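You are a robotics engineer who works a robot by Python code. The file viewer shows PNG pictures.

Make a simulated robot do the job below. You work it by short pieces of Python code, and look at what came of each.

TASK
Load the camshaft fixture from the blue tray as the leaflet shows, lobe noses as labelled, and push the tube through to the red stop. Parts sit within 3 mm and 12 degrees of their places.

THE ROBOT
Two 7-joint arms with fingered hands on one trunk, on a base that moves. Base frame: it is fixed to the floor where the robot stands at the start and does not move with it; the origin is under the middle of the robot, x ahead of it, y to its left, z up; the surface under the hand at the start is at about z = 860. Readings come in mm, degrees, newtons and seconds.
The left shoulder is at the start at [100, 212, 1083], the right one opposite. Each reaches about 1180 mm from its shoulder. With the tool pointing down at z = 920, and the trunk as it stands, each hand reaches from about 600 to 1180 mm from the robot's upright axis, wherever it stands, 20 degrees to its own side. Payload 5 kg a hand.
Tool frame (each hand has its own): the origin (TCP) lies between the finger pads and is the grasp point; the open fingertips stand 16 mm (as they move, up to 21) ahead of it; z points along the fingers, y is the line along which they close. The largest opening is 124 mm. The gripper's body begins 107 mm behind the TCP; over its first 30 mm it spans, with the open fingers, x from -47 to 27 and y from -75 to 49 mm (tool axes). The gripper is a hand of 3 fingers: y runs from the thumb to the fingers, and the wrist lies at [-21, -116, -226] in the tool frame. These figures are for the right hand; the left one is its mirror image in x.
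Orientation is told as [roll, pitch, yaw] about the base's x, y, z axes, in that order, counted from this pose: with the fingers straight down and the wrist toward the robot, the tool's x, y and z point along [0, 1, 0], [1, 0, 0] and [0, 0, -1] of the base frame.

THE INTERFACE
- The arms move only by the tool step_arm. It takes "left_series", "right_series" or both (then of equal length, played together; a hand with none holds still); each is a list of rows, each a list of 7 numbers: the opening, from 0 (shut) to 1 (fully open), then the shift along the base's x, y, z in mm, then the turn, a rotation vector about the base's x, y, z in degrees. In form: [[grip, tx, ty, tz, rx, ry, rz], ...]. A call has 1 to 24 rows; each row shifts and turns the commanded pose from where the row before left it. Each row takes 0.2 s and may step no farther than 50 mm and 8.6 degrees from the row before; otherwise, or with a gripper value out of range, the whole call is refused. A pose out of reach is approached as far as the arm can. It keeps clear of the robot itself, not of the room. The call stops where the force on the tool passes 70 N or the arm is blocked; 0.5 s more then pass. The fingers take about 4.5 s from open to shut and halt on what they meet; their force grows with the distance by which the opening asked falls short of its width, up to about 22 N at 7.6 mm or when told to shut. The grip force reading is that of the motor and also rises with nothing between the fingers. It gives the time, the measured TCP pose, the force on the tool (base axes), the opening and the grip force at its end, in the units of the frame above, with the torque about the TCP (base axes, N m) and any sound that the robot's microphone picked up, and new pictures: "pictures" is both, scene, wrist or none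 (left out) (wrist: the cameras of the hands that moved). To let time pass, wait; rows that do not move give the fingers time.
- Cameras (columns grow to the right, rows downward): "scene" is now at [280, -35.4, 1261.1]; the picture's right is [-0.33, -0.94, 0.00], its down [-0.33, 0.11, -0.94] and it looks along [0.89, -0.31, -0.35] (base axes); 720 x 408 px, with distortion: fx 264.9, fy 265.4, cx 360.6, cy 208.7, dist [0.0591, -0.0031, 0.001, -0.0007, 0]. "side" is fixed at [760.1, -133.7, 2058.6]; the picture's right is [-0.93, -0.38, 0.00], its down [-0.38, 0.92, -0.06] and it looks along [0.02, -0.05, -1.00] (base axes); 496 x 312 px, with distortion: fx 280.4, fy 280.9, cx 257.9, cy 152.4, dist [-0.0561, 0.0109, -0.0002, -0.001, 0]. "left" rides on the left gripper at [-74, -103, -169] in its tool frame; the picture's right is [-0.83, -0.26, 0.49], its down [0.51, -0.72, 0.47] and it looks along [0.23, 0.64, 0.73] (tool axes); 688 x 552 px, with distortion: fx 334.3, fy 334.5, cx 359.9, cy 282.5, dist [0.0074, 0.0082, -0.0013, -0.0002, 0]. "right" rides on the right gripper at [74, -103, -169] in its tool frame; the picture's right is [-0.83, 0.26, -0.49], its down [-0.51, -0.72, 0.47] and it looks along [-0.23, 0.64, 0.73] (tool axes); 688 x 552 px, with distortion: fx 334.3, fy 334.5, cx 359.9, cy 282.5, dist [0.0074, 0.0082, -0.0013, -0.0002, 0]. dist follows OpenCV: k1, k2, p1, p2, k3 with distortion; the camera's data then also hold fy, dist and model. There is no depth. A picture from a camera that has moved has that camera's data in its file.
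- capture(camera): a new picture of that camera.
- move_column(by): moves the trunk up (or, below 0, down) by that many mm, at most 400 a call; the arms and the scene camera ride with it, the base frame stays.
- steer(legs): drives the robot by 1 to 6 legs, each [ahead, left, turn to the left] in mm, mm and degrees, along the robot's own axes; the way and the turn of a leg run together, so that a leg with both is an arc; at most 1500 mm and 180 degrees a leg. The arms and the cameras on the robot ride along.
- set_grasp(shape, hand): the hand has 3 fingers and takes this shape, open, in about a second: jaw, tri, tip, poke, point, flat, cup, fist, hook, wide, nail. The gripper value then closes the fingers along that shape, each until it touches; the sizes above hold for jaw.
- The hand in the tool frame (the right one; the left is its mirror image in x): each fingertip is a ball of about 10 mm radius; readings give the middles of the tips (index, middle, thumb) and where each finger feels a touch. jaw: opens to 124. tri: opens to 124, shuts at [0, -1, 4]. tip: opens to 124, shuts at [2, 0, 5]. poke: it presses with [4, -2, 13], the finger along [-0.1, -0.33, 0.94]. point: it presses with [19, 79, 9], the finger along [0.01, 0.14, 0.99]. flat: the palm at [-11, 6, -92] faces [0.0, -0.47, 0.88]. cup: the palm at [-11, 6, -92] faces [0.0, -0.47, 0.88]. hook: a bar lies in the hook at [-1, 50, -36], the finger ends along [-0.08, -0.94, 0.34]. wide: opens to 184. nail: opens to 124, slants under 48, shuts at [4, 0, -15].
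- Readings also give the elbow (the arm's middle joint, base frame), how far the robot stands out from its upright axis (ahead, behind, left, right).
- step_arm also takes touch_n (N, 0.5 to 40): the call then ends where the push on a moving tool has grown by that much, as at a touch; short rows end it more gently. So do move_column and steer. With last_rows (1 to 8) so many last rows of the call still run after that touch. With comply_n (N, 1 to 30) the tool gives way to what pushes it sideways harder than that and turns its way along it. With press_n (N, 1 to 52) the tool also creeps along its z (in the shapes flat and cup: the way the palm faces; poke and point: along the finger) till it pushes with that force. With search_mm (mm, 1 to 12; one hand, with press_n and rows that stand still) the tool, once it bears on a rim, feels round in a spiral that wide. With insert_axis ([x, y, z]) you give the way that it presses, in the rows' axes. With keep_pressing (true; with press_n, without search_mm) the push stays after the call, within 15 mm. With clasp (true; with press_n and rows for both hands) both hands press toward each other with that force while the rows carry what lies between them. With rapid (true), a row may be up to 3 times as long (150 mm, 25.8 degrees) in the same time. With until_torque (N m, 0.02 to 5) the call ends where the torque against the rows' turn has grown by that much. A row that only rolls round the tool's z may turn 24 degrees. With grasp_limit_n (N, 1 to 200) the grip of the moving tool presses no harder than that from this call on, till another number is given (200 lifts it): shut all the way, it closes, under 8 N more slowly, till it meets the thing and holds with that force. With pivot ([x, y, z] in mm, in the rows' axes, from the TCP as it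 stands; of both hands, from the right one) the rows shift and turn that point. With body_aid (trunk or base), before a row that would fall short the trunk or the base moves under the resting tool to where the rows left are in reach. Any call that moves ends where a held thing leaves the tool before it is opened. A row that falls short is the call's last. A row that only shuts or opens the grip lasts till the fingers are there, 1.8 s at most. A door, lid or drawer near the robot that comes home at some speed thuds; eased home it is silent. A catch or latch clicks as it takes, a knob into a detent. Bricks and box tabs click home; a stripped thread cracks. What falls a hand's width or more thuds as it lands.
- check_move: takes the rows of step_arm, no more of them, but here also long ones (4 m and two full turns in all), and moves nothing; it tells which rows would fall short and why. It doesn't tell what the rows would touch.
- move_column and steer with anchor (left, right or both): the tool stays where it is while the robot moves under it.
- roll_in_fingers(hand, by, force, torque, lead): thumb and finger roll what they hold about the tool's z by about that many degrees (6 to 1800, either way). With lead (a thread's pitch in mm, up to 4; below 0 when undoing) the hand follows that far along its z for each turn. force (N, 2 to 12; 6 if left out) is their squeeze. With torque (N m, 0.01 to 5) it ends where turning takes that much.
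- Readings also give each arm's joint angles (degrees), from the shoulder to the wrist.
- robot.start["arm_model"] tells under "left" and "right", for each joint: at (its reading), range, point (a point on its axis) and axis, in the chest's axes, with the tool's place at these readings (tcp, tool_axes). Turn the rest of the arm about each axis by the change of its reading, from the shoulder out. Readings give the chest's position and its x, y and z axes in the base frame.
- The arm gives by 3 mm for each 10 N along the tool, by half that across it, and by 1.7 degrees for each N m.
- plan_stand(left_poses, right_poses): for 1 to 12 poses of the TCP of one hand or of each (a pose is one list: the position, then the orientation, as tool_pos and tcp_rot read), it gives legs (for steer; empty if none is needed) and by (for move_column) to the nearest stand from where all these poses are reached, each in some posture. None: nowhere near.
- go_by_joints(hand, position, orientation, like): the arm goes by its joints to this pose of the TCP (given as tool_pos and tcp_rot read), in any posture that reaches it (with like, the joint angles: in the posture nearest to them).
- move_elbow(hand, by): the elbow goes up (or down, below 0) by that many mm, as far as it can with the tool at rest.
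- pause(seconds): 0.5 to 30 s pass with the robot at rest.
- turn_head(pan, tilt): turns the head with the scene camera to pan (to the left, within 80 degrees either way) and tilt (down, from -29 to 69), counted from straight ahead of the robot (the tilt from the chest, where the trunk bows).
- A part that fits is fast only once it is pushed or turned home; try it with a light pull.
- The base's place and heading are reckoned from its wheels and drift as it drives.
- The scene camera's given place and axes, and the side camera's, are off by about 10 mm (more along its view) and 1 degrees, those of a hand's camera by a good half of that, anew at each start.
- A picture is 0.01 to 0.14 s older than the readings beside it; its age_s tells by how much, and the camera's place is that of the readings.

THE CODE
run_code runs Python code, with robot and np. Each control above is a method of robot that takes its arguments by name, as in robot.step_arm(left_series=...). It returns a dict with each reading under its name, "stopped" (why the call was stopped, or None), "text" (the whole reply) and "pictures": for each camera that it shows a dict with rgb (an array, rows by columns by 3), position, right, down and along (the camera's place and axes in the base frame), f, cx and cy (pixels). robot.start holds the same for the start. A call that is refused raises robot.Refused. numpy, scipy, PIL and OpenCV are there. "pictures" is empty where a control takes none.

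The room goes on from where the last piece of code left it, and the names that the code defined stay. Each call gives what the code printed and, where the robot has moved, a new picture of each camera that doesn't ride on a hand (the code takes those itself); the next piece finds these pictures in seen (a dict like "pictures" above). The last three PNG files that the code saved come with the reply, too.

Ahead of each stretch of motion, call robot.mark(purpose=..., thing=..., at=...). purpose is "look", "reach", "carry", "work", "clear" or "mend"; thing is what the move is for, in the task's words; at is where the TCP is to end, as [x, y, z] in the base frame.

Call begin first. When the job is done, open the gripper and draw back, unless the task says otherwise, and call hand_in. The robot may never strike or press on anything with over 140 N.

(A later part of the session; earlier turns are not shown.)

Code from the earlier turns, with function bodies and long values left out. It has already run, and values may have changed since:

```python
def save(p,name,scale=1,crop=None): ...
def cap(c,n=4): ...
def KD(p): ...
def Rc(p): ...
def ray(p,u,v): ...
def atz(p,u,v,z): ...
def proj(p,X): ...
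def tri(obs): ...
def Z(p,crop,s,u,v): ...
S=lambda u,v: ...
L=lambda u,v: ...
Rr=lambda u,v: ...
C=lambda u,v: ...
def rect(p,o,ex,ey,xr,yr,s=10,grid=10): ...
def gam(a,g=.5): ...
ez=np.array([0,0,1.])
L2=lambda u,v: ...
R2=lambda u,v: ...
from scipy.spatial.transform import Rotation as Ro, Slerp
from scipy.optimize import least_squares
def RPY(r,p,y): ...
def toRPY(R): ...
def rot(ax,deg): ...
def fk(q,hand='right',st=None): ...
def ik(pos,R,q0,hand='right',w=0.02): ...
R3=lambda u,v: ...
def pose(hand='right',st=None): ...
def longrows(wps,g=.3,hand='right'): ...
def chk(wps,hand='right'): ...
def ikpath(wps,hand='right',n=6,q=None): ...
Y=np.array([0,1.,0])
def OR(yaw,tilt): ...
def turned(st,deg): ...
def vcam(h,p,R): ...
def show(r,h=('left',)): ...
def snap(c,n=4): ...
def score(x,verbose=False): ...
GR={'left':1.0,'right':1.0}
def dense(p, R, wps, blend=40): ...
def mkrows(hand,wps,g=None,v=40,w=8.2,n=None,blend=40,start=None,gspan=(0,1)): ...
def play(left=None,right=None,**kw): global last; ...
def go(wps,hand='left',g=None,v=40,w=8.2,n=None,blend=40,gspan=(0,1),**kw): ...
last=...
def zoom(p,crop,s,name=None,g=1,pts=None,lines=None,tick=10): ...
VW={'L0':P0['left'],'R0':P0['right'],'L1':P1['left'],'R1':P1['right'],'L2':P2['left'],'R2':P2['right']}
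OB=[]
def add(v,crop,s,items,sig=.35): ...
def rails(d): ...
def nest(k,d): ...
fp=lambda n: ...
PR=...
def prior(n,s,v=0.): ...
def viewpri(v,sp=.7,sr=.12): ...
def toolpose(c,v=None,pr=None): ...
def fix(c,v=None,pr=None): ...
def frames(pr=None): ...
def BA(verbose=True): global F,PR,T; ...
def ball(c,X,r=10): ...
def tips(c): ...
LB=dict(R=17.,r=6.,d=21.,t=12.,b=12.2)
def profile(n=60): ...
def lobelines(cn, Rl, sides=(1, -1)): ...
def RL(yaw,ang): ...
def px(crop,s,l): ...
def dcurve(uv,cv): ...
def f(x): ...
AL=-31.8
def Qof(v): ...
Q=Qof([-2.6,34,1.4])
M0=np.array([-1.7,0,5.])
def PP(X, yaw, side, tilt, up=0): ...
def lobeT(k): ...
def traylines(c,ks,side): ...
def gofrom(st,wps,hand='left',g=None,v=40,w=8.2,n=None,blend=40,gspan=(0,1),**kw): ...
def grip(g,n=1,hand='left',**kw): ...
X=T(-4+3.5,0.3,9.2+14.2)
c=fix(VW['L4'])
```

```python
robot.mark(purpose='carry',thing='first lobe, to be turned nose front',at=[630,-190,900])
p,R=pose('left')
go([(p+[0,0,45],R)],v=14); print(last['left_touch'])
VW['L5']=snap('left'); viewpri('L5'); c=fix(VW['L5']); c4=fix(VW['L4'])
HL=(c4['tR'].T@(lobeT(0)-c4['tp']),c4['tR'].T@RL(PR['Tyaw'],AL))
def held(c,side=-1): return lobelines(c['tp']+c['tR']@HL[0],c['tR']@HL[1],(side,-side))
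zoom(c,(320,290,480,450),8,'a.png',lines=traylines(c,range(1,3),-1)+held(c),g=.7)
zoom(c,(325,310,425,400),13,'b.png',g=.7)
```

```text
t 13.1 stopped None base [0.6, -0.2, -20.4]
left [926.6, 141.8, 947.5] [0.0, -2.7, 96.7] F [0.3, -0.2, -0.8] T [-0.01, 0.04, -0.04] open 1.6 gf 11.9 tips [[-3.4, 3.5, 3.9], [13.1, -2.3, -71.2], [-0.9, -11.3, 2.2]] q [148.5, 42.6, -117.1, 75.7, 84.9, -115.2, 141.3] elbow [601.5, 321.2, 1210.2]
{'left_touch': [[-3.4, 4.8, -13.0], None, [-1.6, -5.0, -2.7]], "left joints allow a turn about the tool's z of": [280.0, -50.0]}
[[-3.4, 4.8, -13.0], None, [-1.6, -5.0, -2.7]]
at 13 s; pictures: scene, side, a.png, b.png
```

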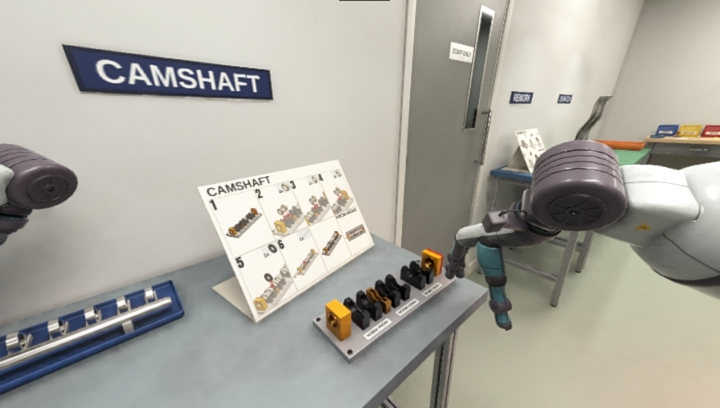

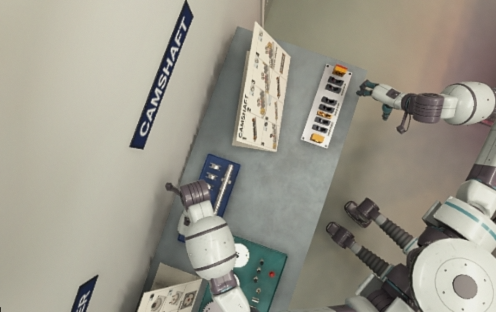

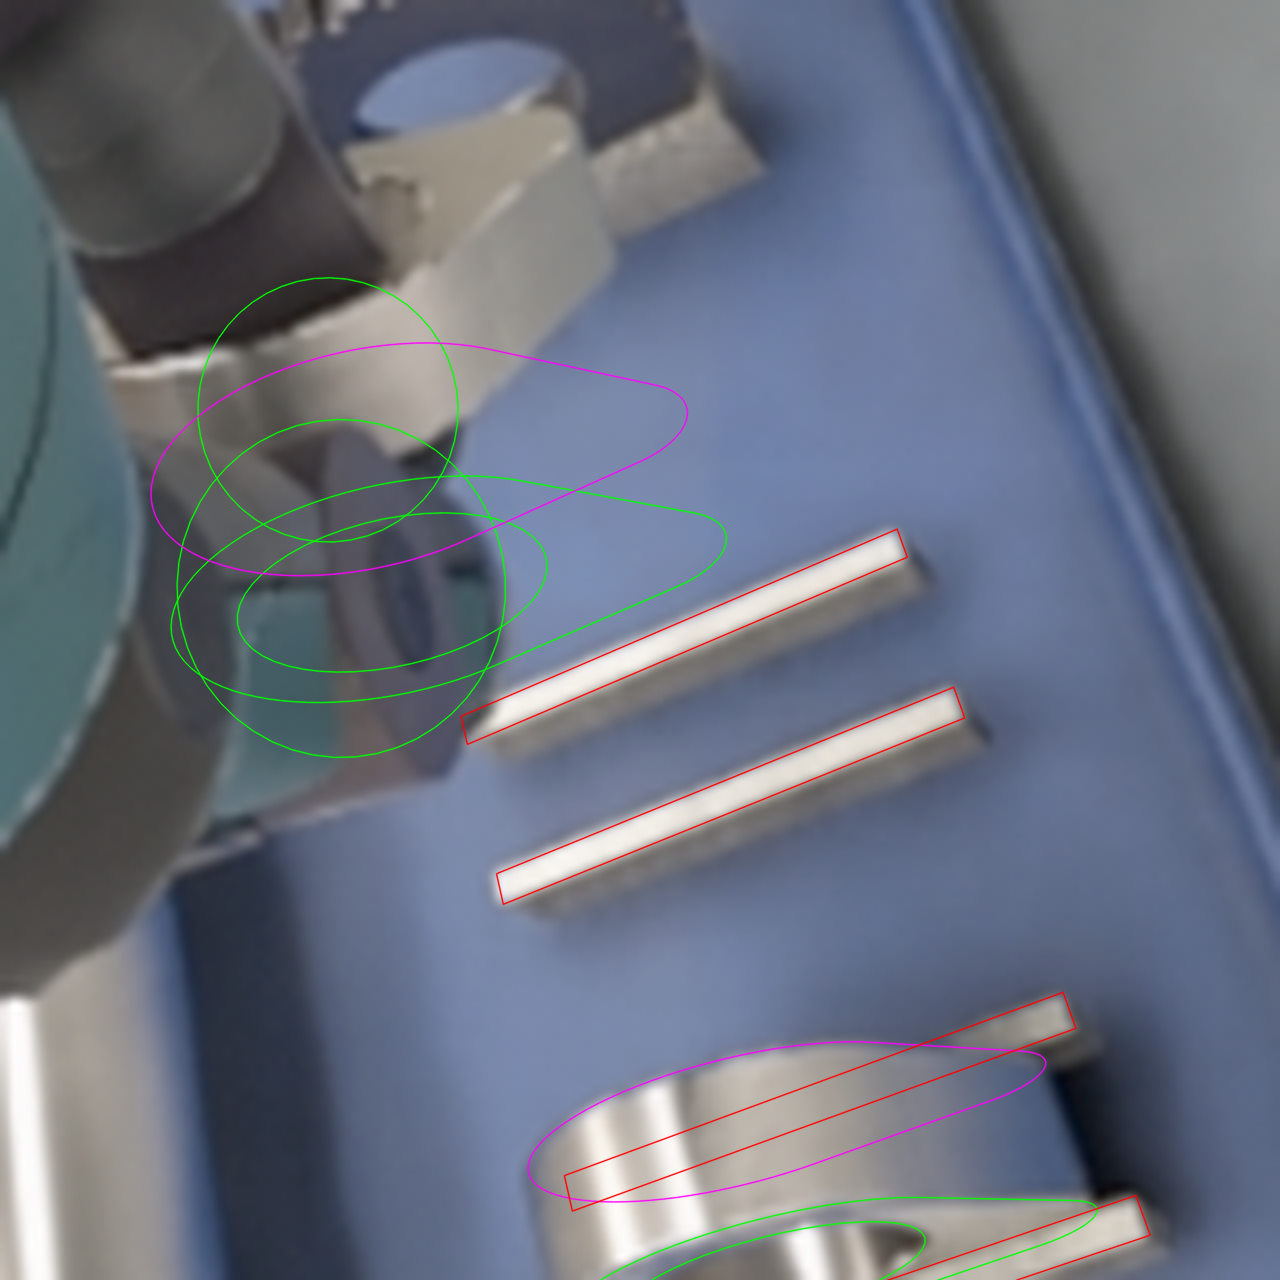

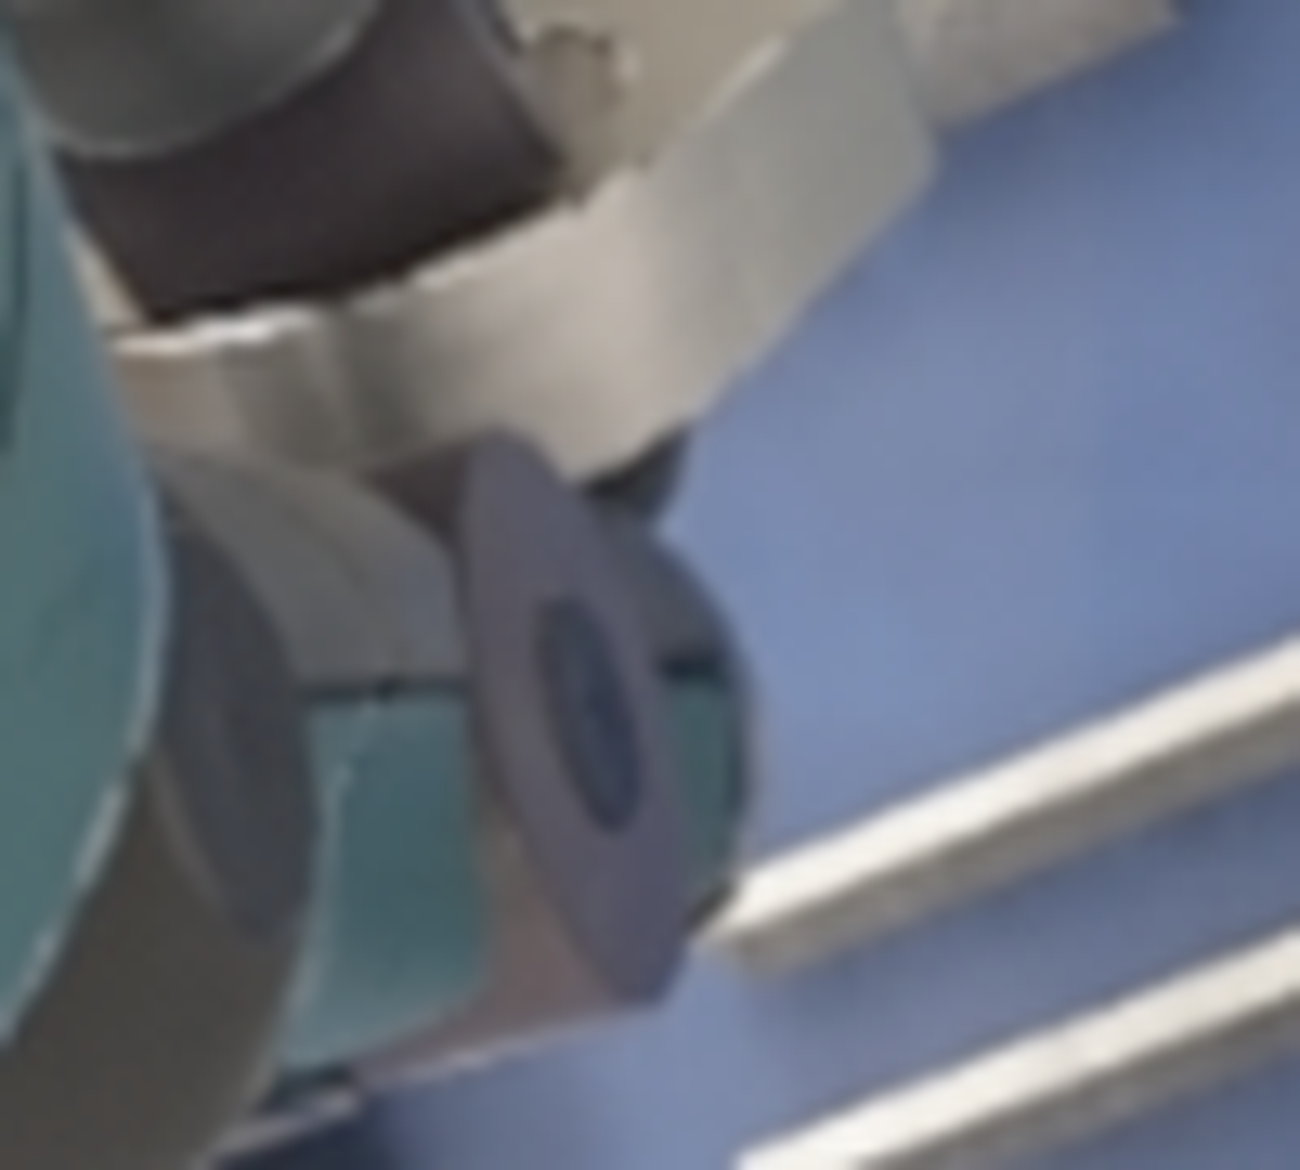

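```python
def fitlobe(obs,cn,Rl,sp=10,sr=20,verbose=True):
    # obs: list of (cam, kind, side, uv); kind 'o' outer or 'b' bore
    pf=profile(); t=np.linspace(0,2*np.pi,60); br=np.c_[LB['b']*np.cos(t),LB['b']*np.sin(t)]
    def f(x):
        Rr2=Rl@Ro.from_rotvec(np.radians(x[3:])).as_matrix(); out=[]
        for c,kind,s,uv in obs:
            q=pf if kind=='o' else br
            out.append(dcurve(uv,proj(c,cn+x[:3]+np.c_[q[:,0],np.full(len(q),s*LB['t']/2),q[:,1]]@Rr2.T))/.4)
        return np.r_[np.concatenate(out),x[:3]/sp,x[3:]/sr]
    s=least_squares(f,np.zeros(6),loss='soft_l1',f_scale=2)
    if verbose: print('d',s.x,'sd',np.sqrt(np.diag(np.linalg.pinv(s.jac.T@s.jac))),'res px',np.abs(s.fun[:-6]).mean()*.4)
    return cn+s.x[:3],Rl@Ro.from_rotvec(np.radians(s.x[3:])).as_matrix()
c=fix(VW['L5']); cr=(320,290)
ob=[(c,'o',1,px(cr,8,[(110,372),(190,368),(270,343),(340,315),(420,272),(490,205),(560,148),(575,125),(540,107),(450,126),(348,147)])),(c,'b',1,px(cr,8,[(375,178),(420,195),(420,235)])),(c,'o',-1,px(cr,8,[(400,460),(465,420),(540,345),(610,270)]))]
cn,Rl=fitlobe(ob,c['tp']+c['tR']@[-3,12,-8],c['tR']@rot([1,0,0],-65)@HL[1],sp=4)
HL=(c['tR'].T@(cn-c['tp']),c['tR'].T@Rl); print(HL)
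zoom(c,(300,260,430,390),9,'a.png',lines=held(c,1),g=.7,pts=[c['tp']+c['tR']@np.array(t) for t in last['left_touch'] if t])
add('L4',(320,290),8,rails({'0+f':(706,358),'0-f':(762,527),'1+f':(873,874),'1-f':(947,1106)}))
c=fix(VW['L4'])
ob=[(c,'o',1,px(cr,8,[(158,475),(200,440),(260,405),(330,375),(420,362),(520,370),(600,383),(670,398)])),(c,'b',-1,px(cr,8,[(490,537),(530,543),(550,568),(535,600)])),(c,'o',-1,px(cr,8,[(450,503),(520,503),(600,510),(700,520)]))]
cn,Rl=fitlobe(ob,lobeT(0),RL(PR['Tyaw'],AL),sp=np.array([2,.7,.7]),sr=np.array([8,2,8])); print(c['tR'].T@(cn-c['tp']),c['tR'].T@Rl)
zoom(c,(320,290,480,450),8,'b.png',lines=lobelines(cn,Rl,(-1,1)),g=.7)
```

```text
d [  1.69  -2.06  -7.98  -2.8   -4.16 -13.84] sd [0.73 1.34 2.   0.71 1.7  0.75] res px 0.28836219884758446
(array([-4.43,  9.39, -0.13]), array([[-0.84, -0.26, -0.47],
       [ 0.25,  0.58, -0.77],
       [ 0.47, -0.77, -0.43]]))
d [-0.26 -0.68 -0.3   4.16  1.27  2.36] sd [0.32 0.43 0.61 0.92 1.4  0.78] res px 0.20987992282684803
[ 1.26 -0.76 17.82] [[-0.84 -0.08 -0.54]
 [-0.05  1.   -0.08]
 [ 0.54 -0.04 -0.84]]
at 13 s; pictures: a.png, b.png
```

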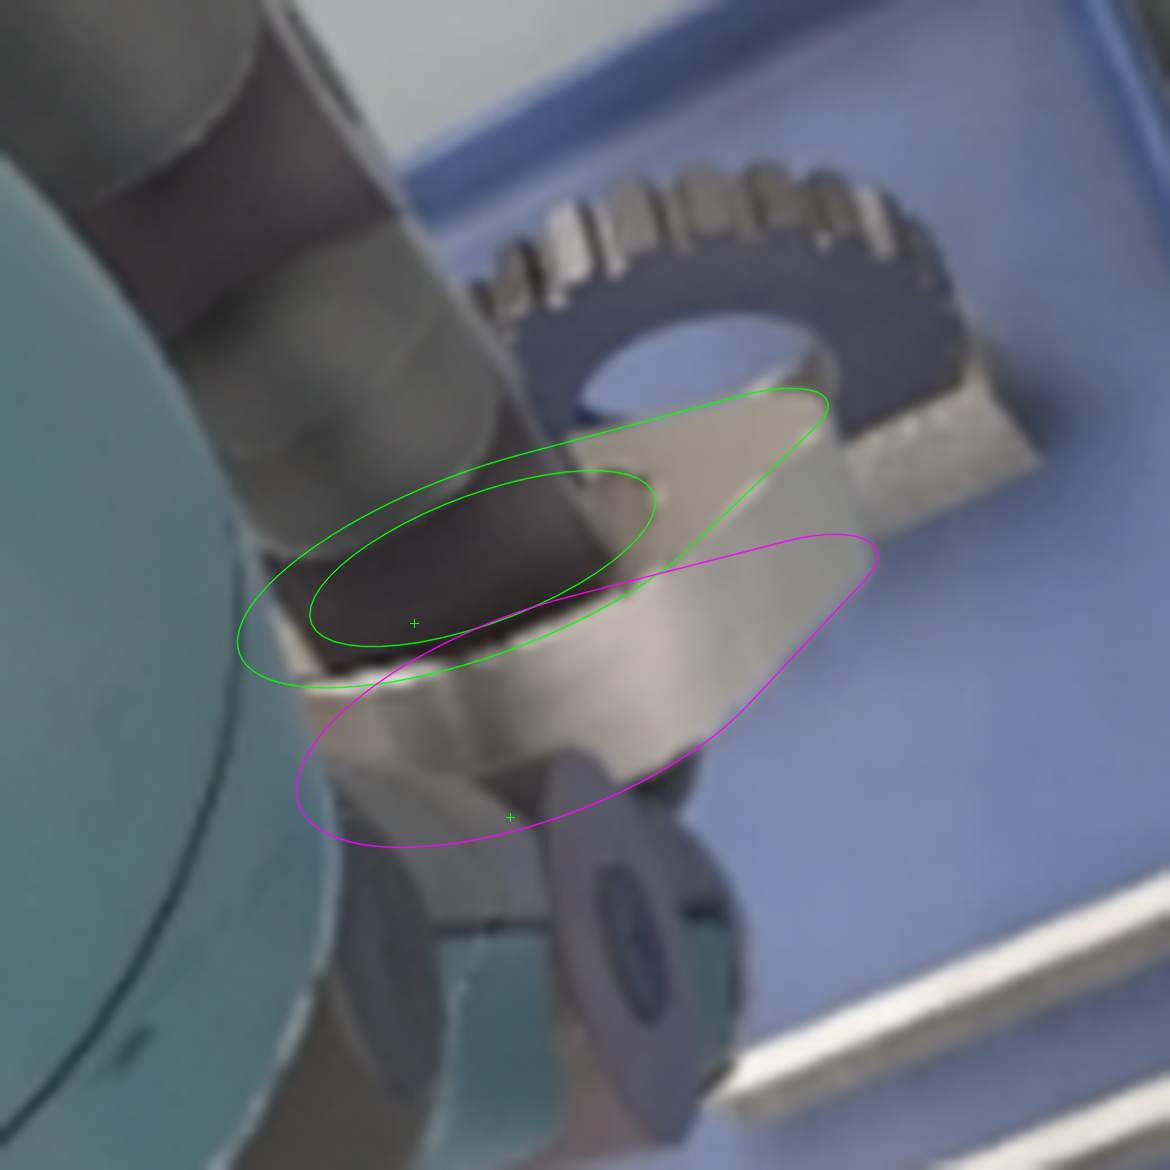

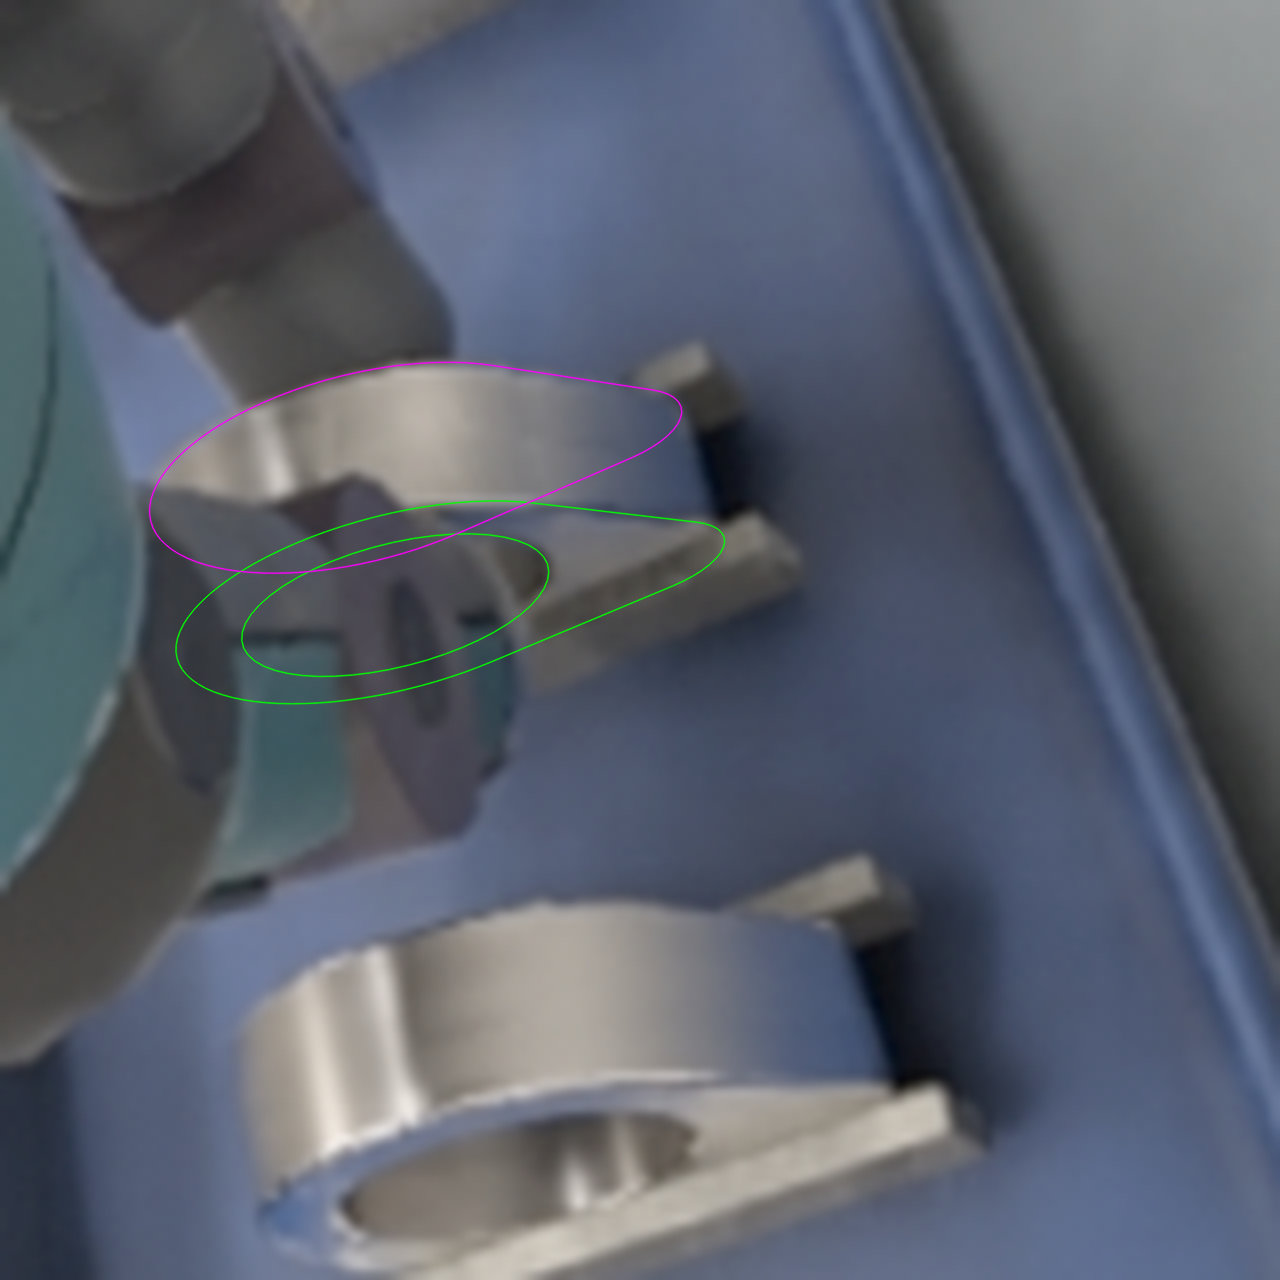

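```python
def heldpose(cn,Rl): R=Rl@HL[1].T; return np.array(cn,float)-R@HL[0],R
SP=np.array([640,-60,862.]); FY=PR['Fyaw']
pA,RA=heldpose(SP+[0,0,17.6+25],RL(180+FY,AL)); print(pA,toRPY(RA))
p,R=pose('left')
wps=[((860,110,1005),RPY(0,8,55)),((720,0,1005),RPY(0,30,-35)),(pA,RA)]
ikpath(wps+[(pA-[0,0,25],RA),PP(SP+[-16,0,15],FY,-90,-52),PP(F(-10,0,45),FY,-90,10,60),PP(F(-10,0,45),FY,-90,10)],'left')
lr=mkrows('left',wps,v=30,blend=60)
r=robot.check_move(left_series=longrows(wps,g=0,hand='left')); print(len(lr),r['text'])
if 'every row' in r['text']:
    robot.mark(purpose='carry',thing='first lobe, to be turned nose front',at=list(pA))
    play(lr)
    VW['L6']=snap('left'); c=fix(VW['L6']); S6=snap('scene')
    zoom(c,(300,260,430,390),9,'a.png',lines=held(c,1),g=.7)
    save(c,'b.png',1.5)
```

```text
[642.18 -53.18 912.12] [  3.94  52.14 -69.57]
[ 860.  110. 1005.] [-0.  8. 55.] q [ 157.   55. -113.   98.   81. -103.  112.] err 0.0 elbow [ 546.  420. 1226.]
[ 720.    0. 1005.] [  0.  30. -35.] q [ 152.   54. -102.  104.  103.  -89.   35.] err 0.0 elbow [ 558.  410. 1209.]
[642. -53. 912.] [  4.  52. -70.] q [ 145.   38. -106.  106.  104.  -97.   13.] err 0.0 elbow [ 617.  282. 1199.]
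[642. -53. 887.] [  4.  52. -70.] q [ 143.   38. -107.  107.  102.  -95.   14.] err 0.0 elbow [ 620.  281. 1188.]
[621. -60. 881.] [ 52.  -5. -87.] q [ 154.   65. -126.  144.   28.  -47.   24.] err 36.7 elbow [ 514.  482. 1170.]
[ 578. -386.  984.] [-10.  -2. -83.] q [ 146.   26. -100.  103.  108.  -45.   15.] err 8.1 elbow [ 624.  184. 1227.]
[ 578. -386.  924.] [-10.  -2. -83.] q [ 143.   26. -104.  104.  103.  -41.   16.] err 0.0 elbow [ 631.  180. 1202.]
24 every row is in reach
left fingertips at the last pose, as now bent (base frame): [[638.0, -53.0, 905.0], [669.0, -101.0, 957.0], [638.0, -44.0, 918.0]]
t 18.4 stopped None base [0.5, -0.1, -20.4]
left [642.3, -52.2, 909.7] [3.9, 52.4, -69.4] F [-0.1, -0.5, -0.5] T [0.03, -0.04, 0.0] open 0.2 gf 12.2 tips [[-4.7, 2.1, 3.9], [13.1, -2.3, -71.2], [3.8, -9.9, 2.9]] q [144.3, 38.2, -105.8, 106.4, 103.5, -97.4, 13.5] elbow [617.2, 283.6, 1192.8]
{'left_touch': [[-6.0, -0.6, -22.6], None, None], "left joints allow a turn about the tool's z of": [100.0, -120.0]}
at 18 s; pictures: scene, side, a.png, b.png
```

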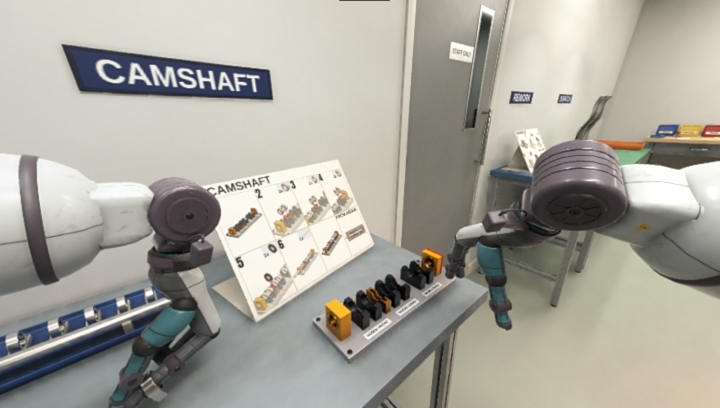

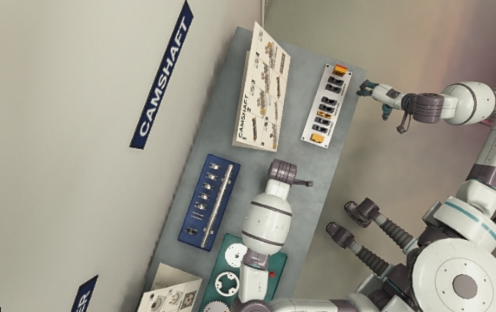

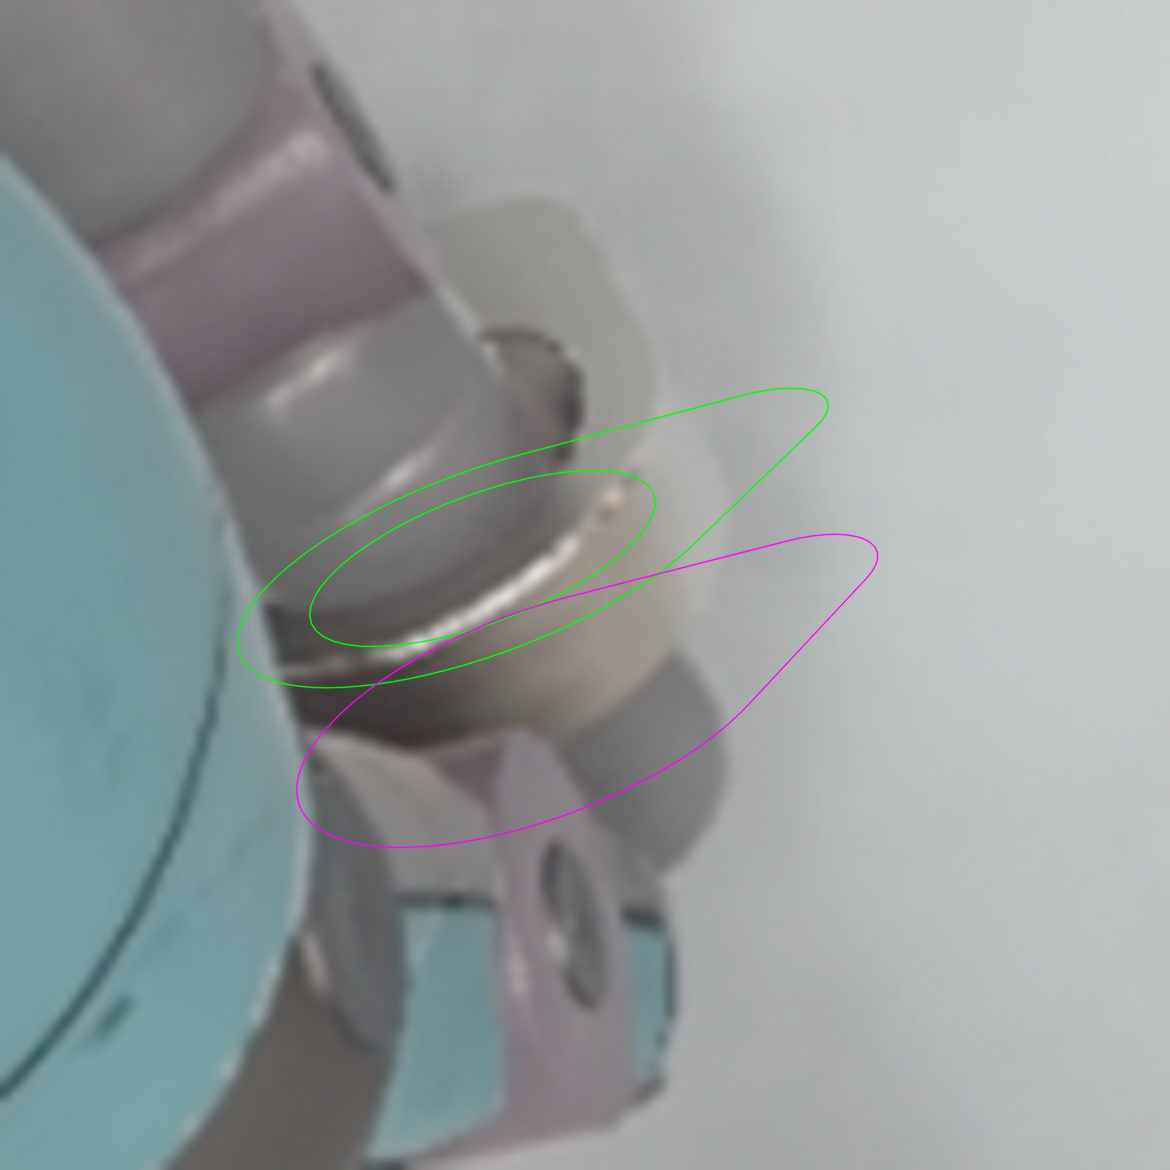

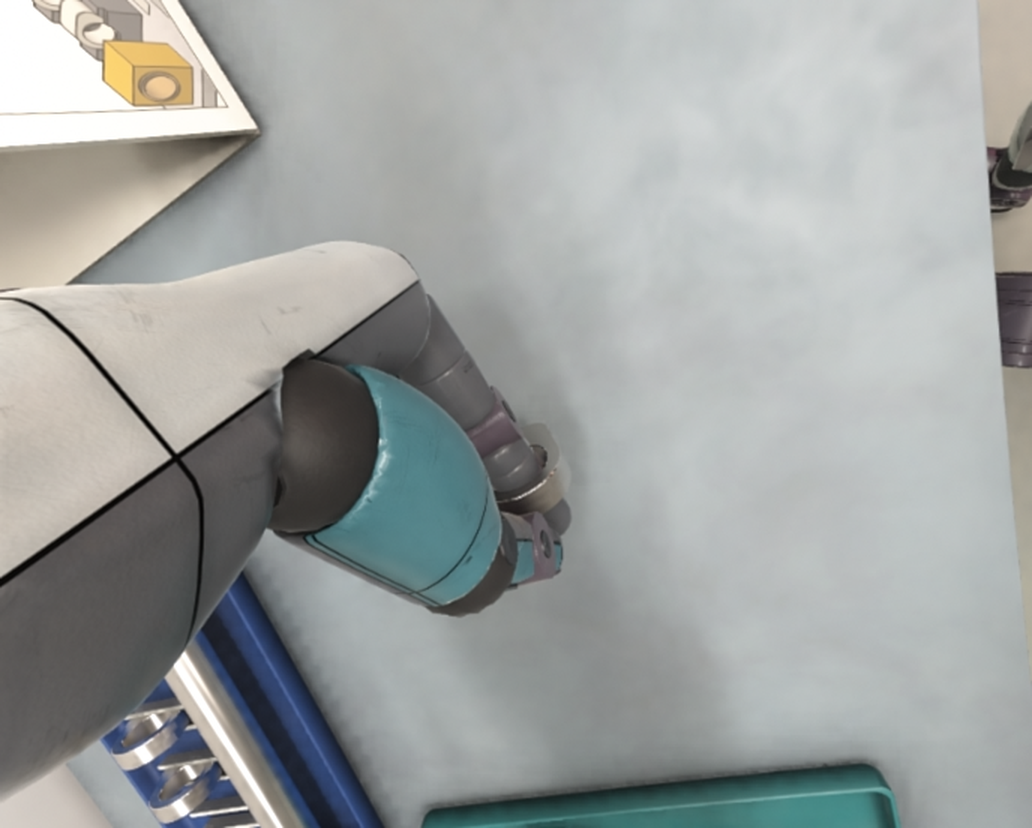

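```python
c=fix(VW['L6']); cr=(300,260)
ob=[(c,'o',1,px(cr,9,[(280,672),(390,655),(480,615),(570,545),(635,470),(660,380),(625,290),(578,212),(530,198),(430,220)])),(c,'b',1,px(cr,9,[(480,335),(530,332),(575,370),(580,420),(560,465)])),(c,'o',-1,px(cr,9,[(560,738),(630,693),(680,640),(715,570),(730,490)]))]
cn,Rl=fitlobe(ob,c['tp']+c['tR']@[-5,10,-13],RL(180+FY,-85),sp=4)
HL=(c['tR'].T@(cn-c['tp']),c['tR'].T@Rl); print(HL,cn,Rl)
tch=c['tp']+c['tR']@np.array(last['left_touch'][0]); print('touch',tch,Rl.T@(tch-cn),'tips',tips(c),Rl.T@(tips(c)[0]-cn))
def toolx(c,u,v,x):
    o,d=ray(c,u,v); o=c['tR'].T@(o-c['tp']); d=c['tR'].T@d; return o+d*(x-o[0])/d[0]
for x in(-14,-16,-18,-20): print('mid knuckle',toolx(c,*px(cr,9,[(353,127)])[0],x))
zoom(c,(300,260,430,390),9,'a.png',lines=held(c,1),g=.7,pts=[tch])
zoom(S6,(95,280,245,408),8,'b.png',g=.7,pts=tips(c))
```

```text
d [-2.24 -0.92 -0.43 -0.87 -9.13 18.96] sd [0.37 0.81 2.06 1.02 0.96 0.7 ] res px 0.31374928373995725
(array([ -7.43,  10.38, -12.96]), array([[-0.35, -0.17, -0.92],
       [ 0.87,  0.31, -0.38],
       [ 0.35, -0.94,  0.04]])) [640.42 -70.12 908.74] [[-0.22  0.11 -0.97]
 [-0.33 -0.94 -0.03]
 [-0.92  0.32  0.24]]
touch [641.49 -70.78 923.37] [-13.42   5.38   2.54] tips [array([637.62, -51.69, 905.15]), array([ 669.76, -101.19,  955.08]), array([643.37, -43.04, 915.62])] [ -2.26 -18.81   1.29]
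mid knuckle [-14.    34.73 -24.  ]
mid knuckle [-16.    29.83 -29.01]
mid knuckle [-18.    24.92 -34.03]
mid knuckle [-20.    20.02 -39.04]
at 18 s; pictures: a.png, b.png
```

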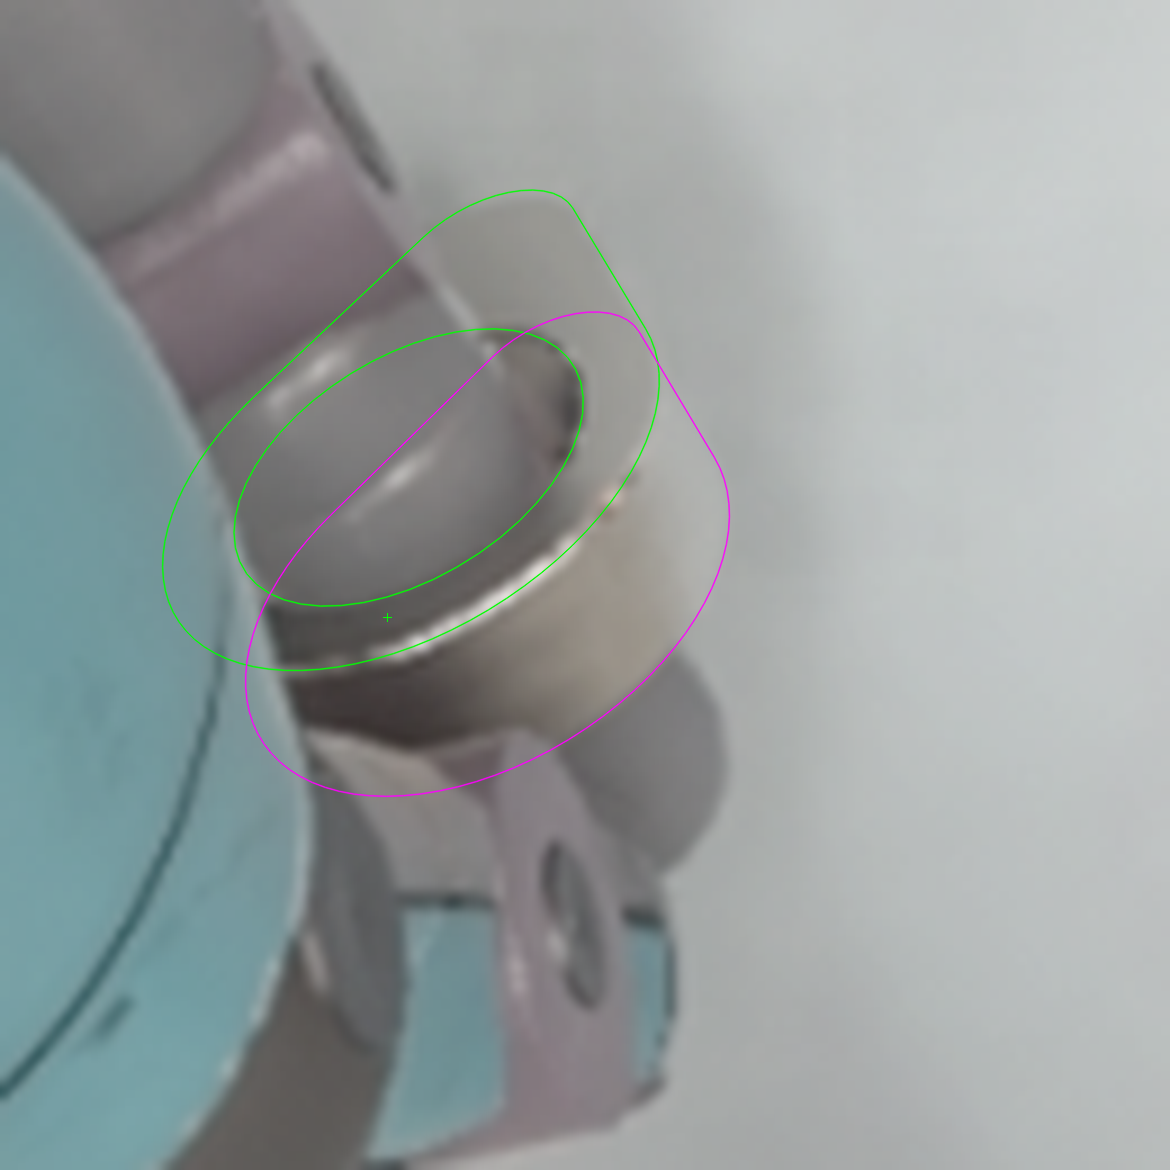

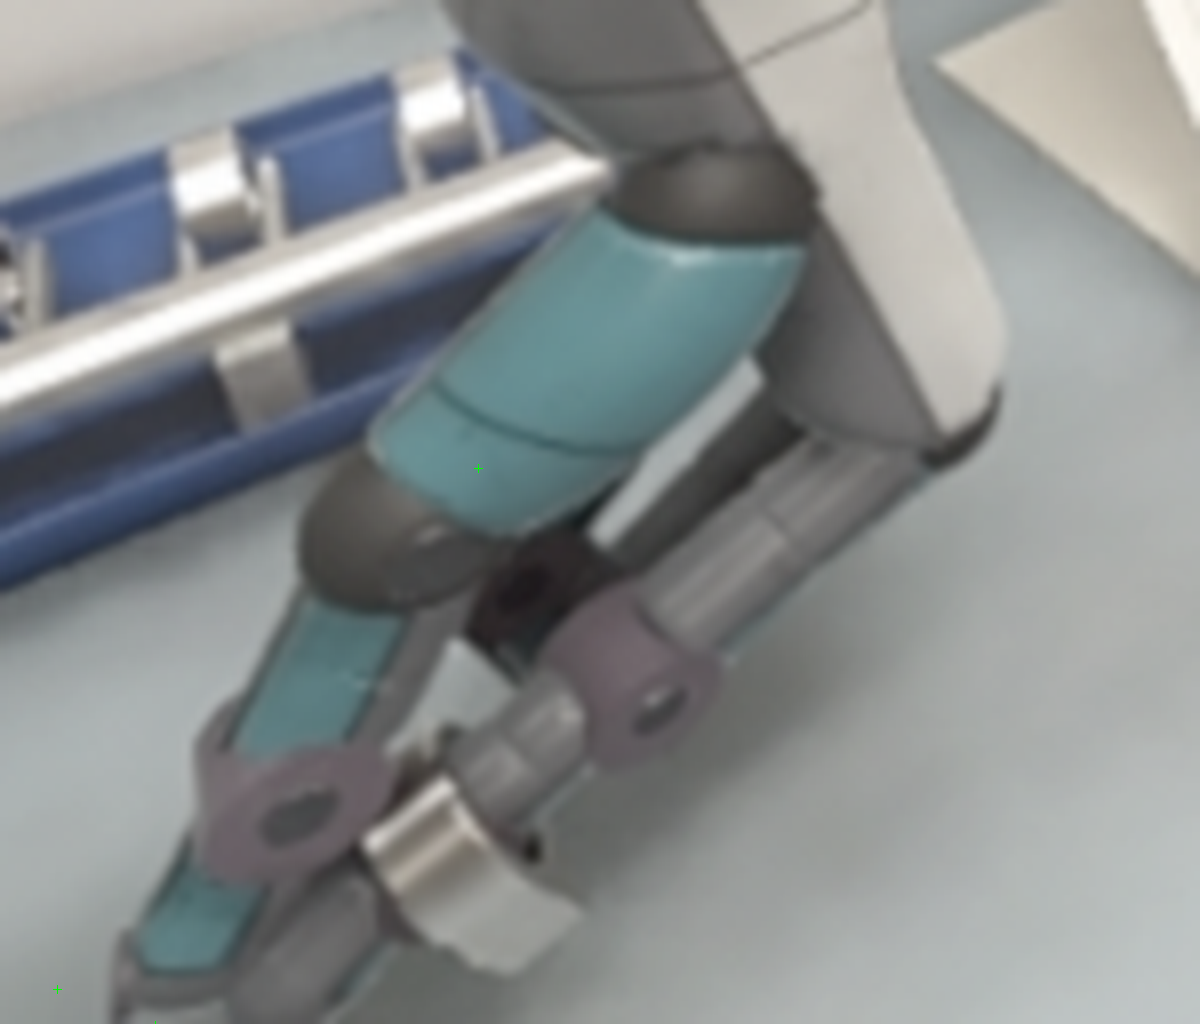

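```python
robot.mark(purpose='mend',thing='first lobe, to stand upright on the bench',at=[725,20,900])
last=robot.turn_head(pan=10,tilt=36)
p,R=pose('left')
Rn=rot(rot(ez,FY)@[1,0,0],7)@R; print(toRPY(Rn), Rn@[0,.44,-.9])
pn=np.array([725,25,900.])-Rn@[-2,23,5.7]
go([(pn,Rn)],g=.22,v=14,gspan=(.2,1))
VW['L7']=snap('left'); c=fix(VW['L7']); S7=snap('scene')
zoom(c,(290,235,430,375),9,'a.png',g=.7,lines=[ball(c,t,7.5) for t in tips(c)[::2]])
u,v=proj(S7,pn)[0].astype(int); print(u,v)
zoom(S7,(u-40,v-60,u+80,v+40),10,'b.png',g=.7,pts=tips(c))
```

```text
[  8.12  58.88 -65.91] [ 0.29 -0.96  0.08]
t 20.2 stopped stopped in row 1 (left hand): the held thing left the tool; the commanded pose is now the measured one base [0.5, -0.1, -20.4]
left [644.0, -49.9, 910.6] [4.3, 52.7, -69.0] F [-0.1, -0.1, -2.1] T [0.0, 0.0, 0.01] open 0.2 gf 3.3 tips [[-7.2, 4.9, 5.0], [13.3, -2.5, -71.9], [2.9, -10.7, 1.6]] q [144.3, 38.2, -105.9, 106.2, 103.4, -97.7, 13.4] elbow [617.2, 283.6, 1192.8]
{'left_touch': [[-11.0, 1.3, -22.9], None, None], "left joints allow a turn about the tool's z of": [100.0, -120.0], 'stopped in row 1 (left hand)': 'the held thing left the tool; the commanded pose is now the measured one'}
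263 207
at 21 s; pictures: scene, side, a.png, b.png
```

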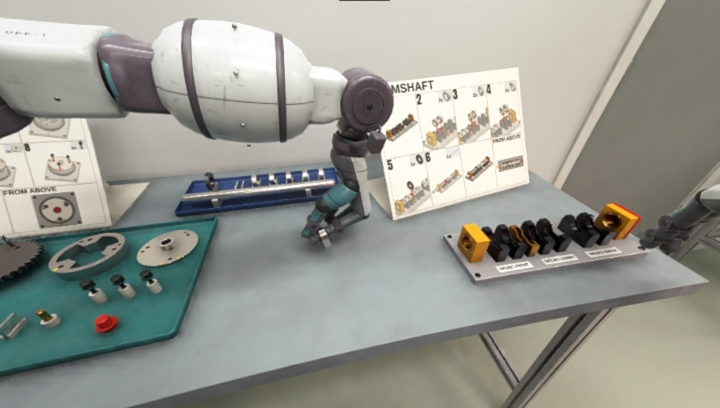

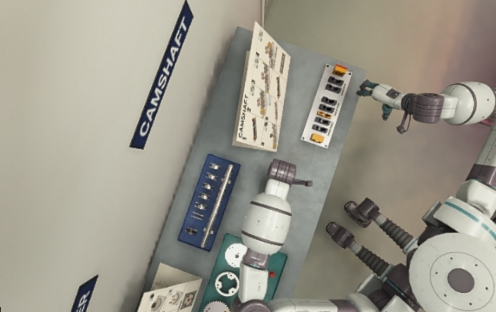

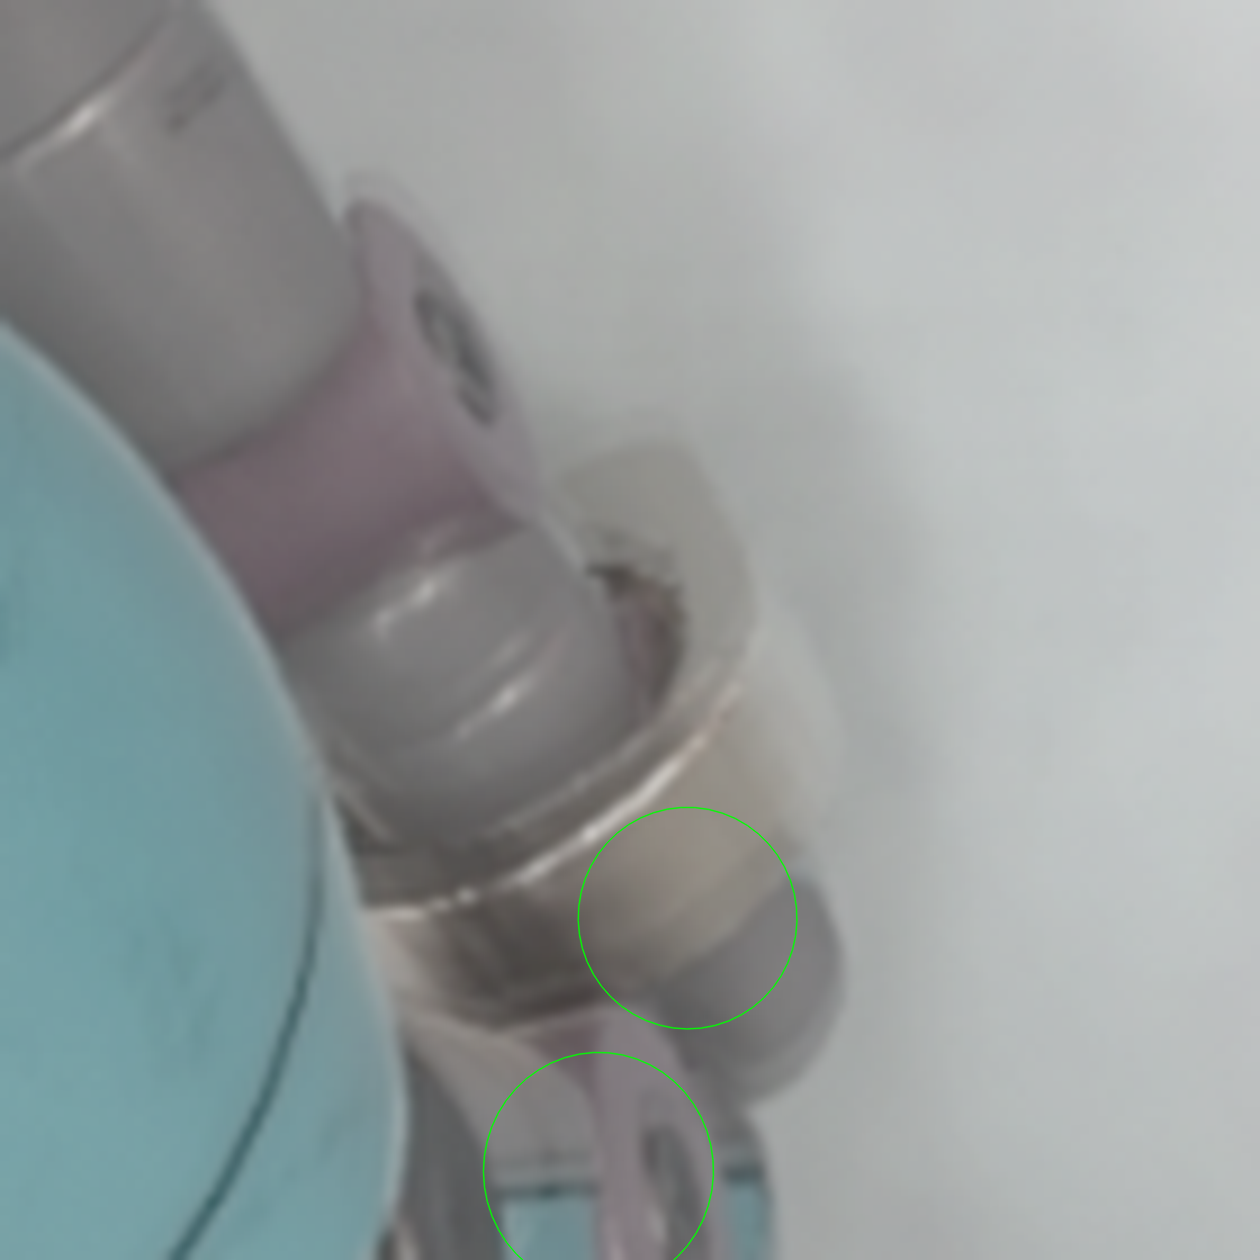

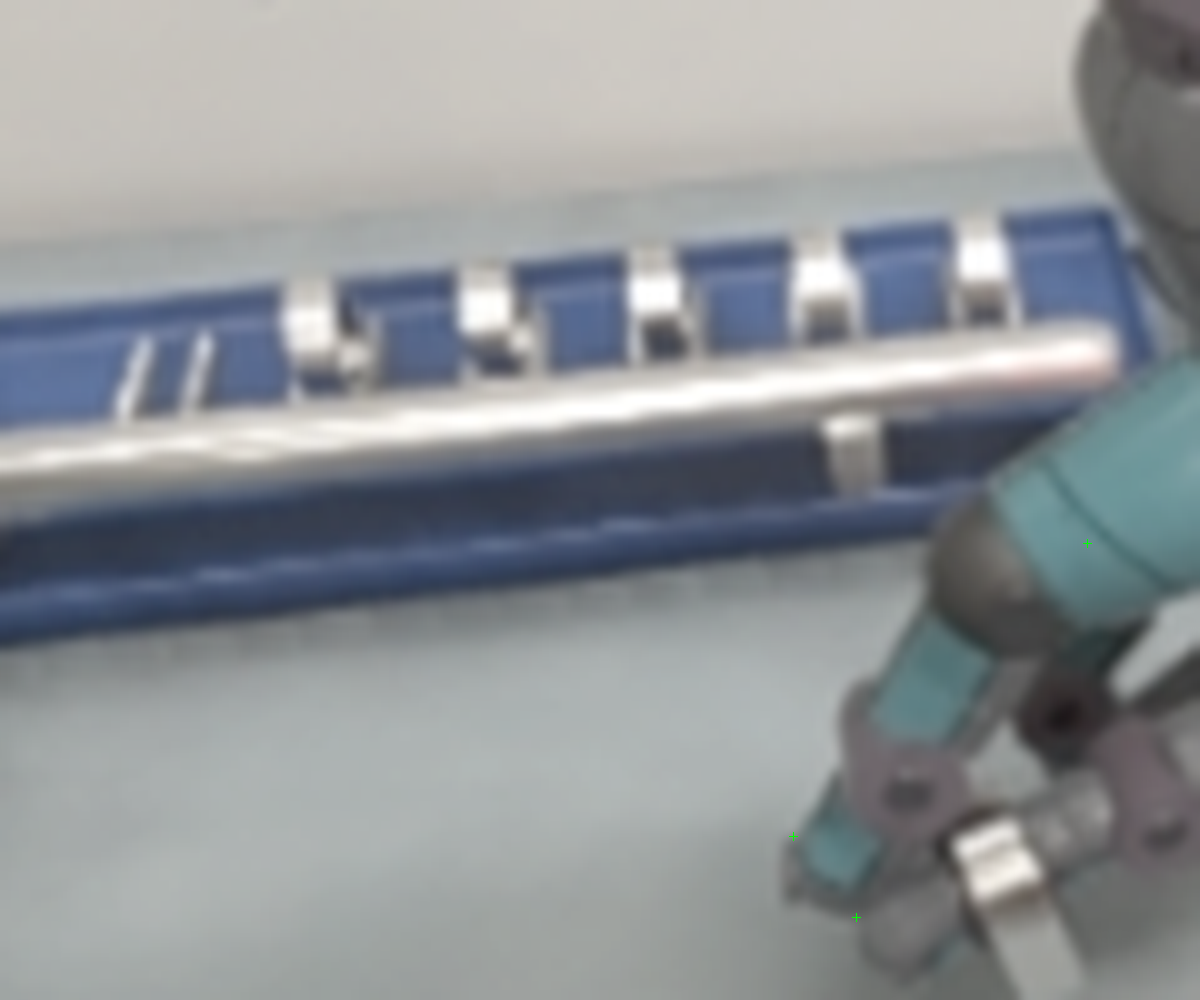

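```python
GR['left']=0.
go([(pn,Rn)],g=.22,v=14,gspan=(.2,1))
import time; time.sleep(.5)
VW['L7']=snap('left'); c=fix(VW['L7']); S7=snap('scene')
zoom(c,(290,235,430,375),9,'a.png',g=.7,lines=[ball(c,t,7.5) for t in tips(c)[::2]])
u,v=proj(S7,pose('left')[0])[0].astype(int); print(u,v)
zoom(S7,(u-40,v-60,u+80,v+40),10,'b.png',g=.7,pts=tips(c))
c=fix(VW['L6']); zoom(c,(300,260,430,390),7,'c.png',g=.7,lines=[ball(c,t,7.5) for t in tips(c)[::2]])
```

```text
t 24.5 stopped None base [0.6, -0.1, -20.4]
left [723.2, 31.0, 923.6] [8.3, 58.8, -65.6] F [0.4, 0.0, -0.6] T [0.03, 0.04, -0.01] open 28.1 gf 0.1 tips [[-0.9, 25.3, 5.1], [13.4, -4.9, -57.5], [1.3, -24.8, 4.2]] q [145.3, 42.2, -109.1, 98.4, 99.1, -104.1, 1.3] elbow [612.2, 317.5, 1195.2]
{"left joints allow a turn about the tool's z of": [80.0, -110.0]}
263 206
at 25 s; pictures: scene, side, a.png, b.png, c.png
```

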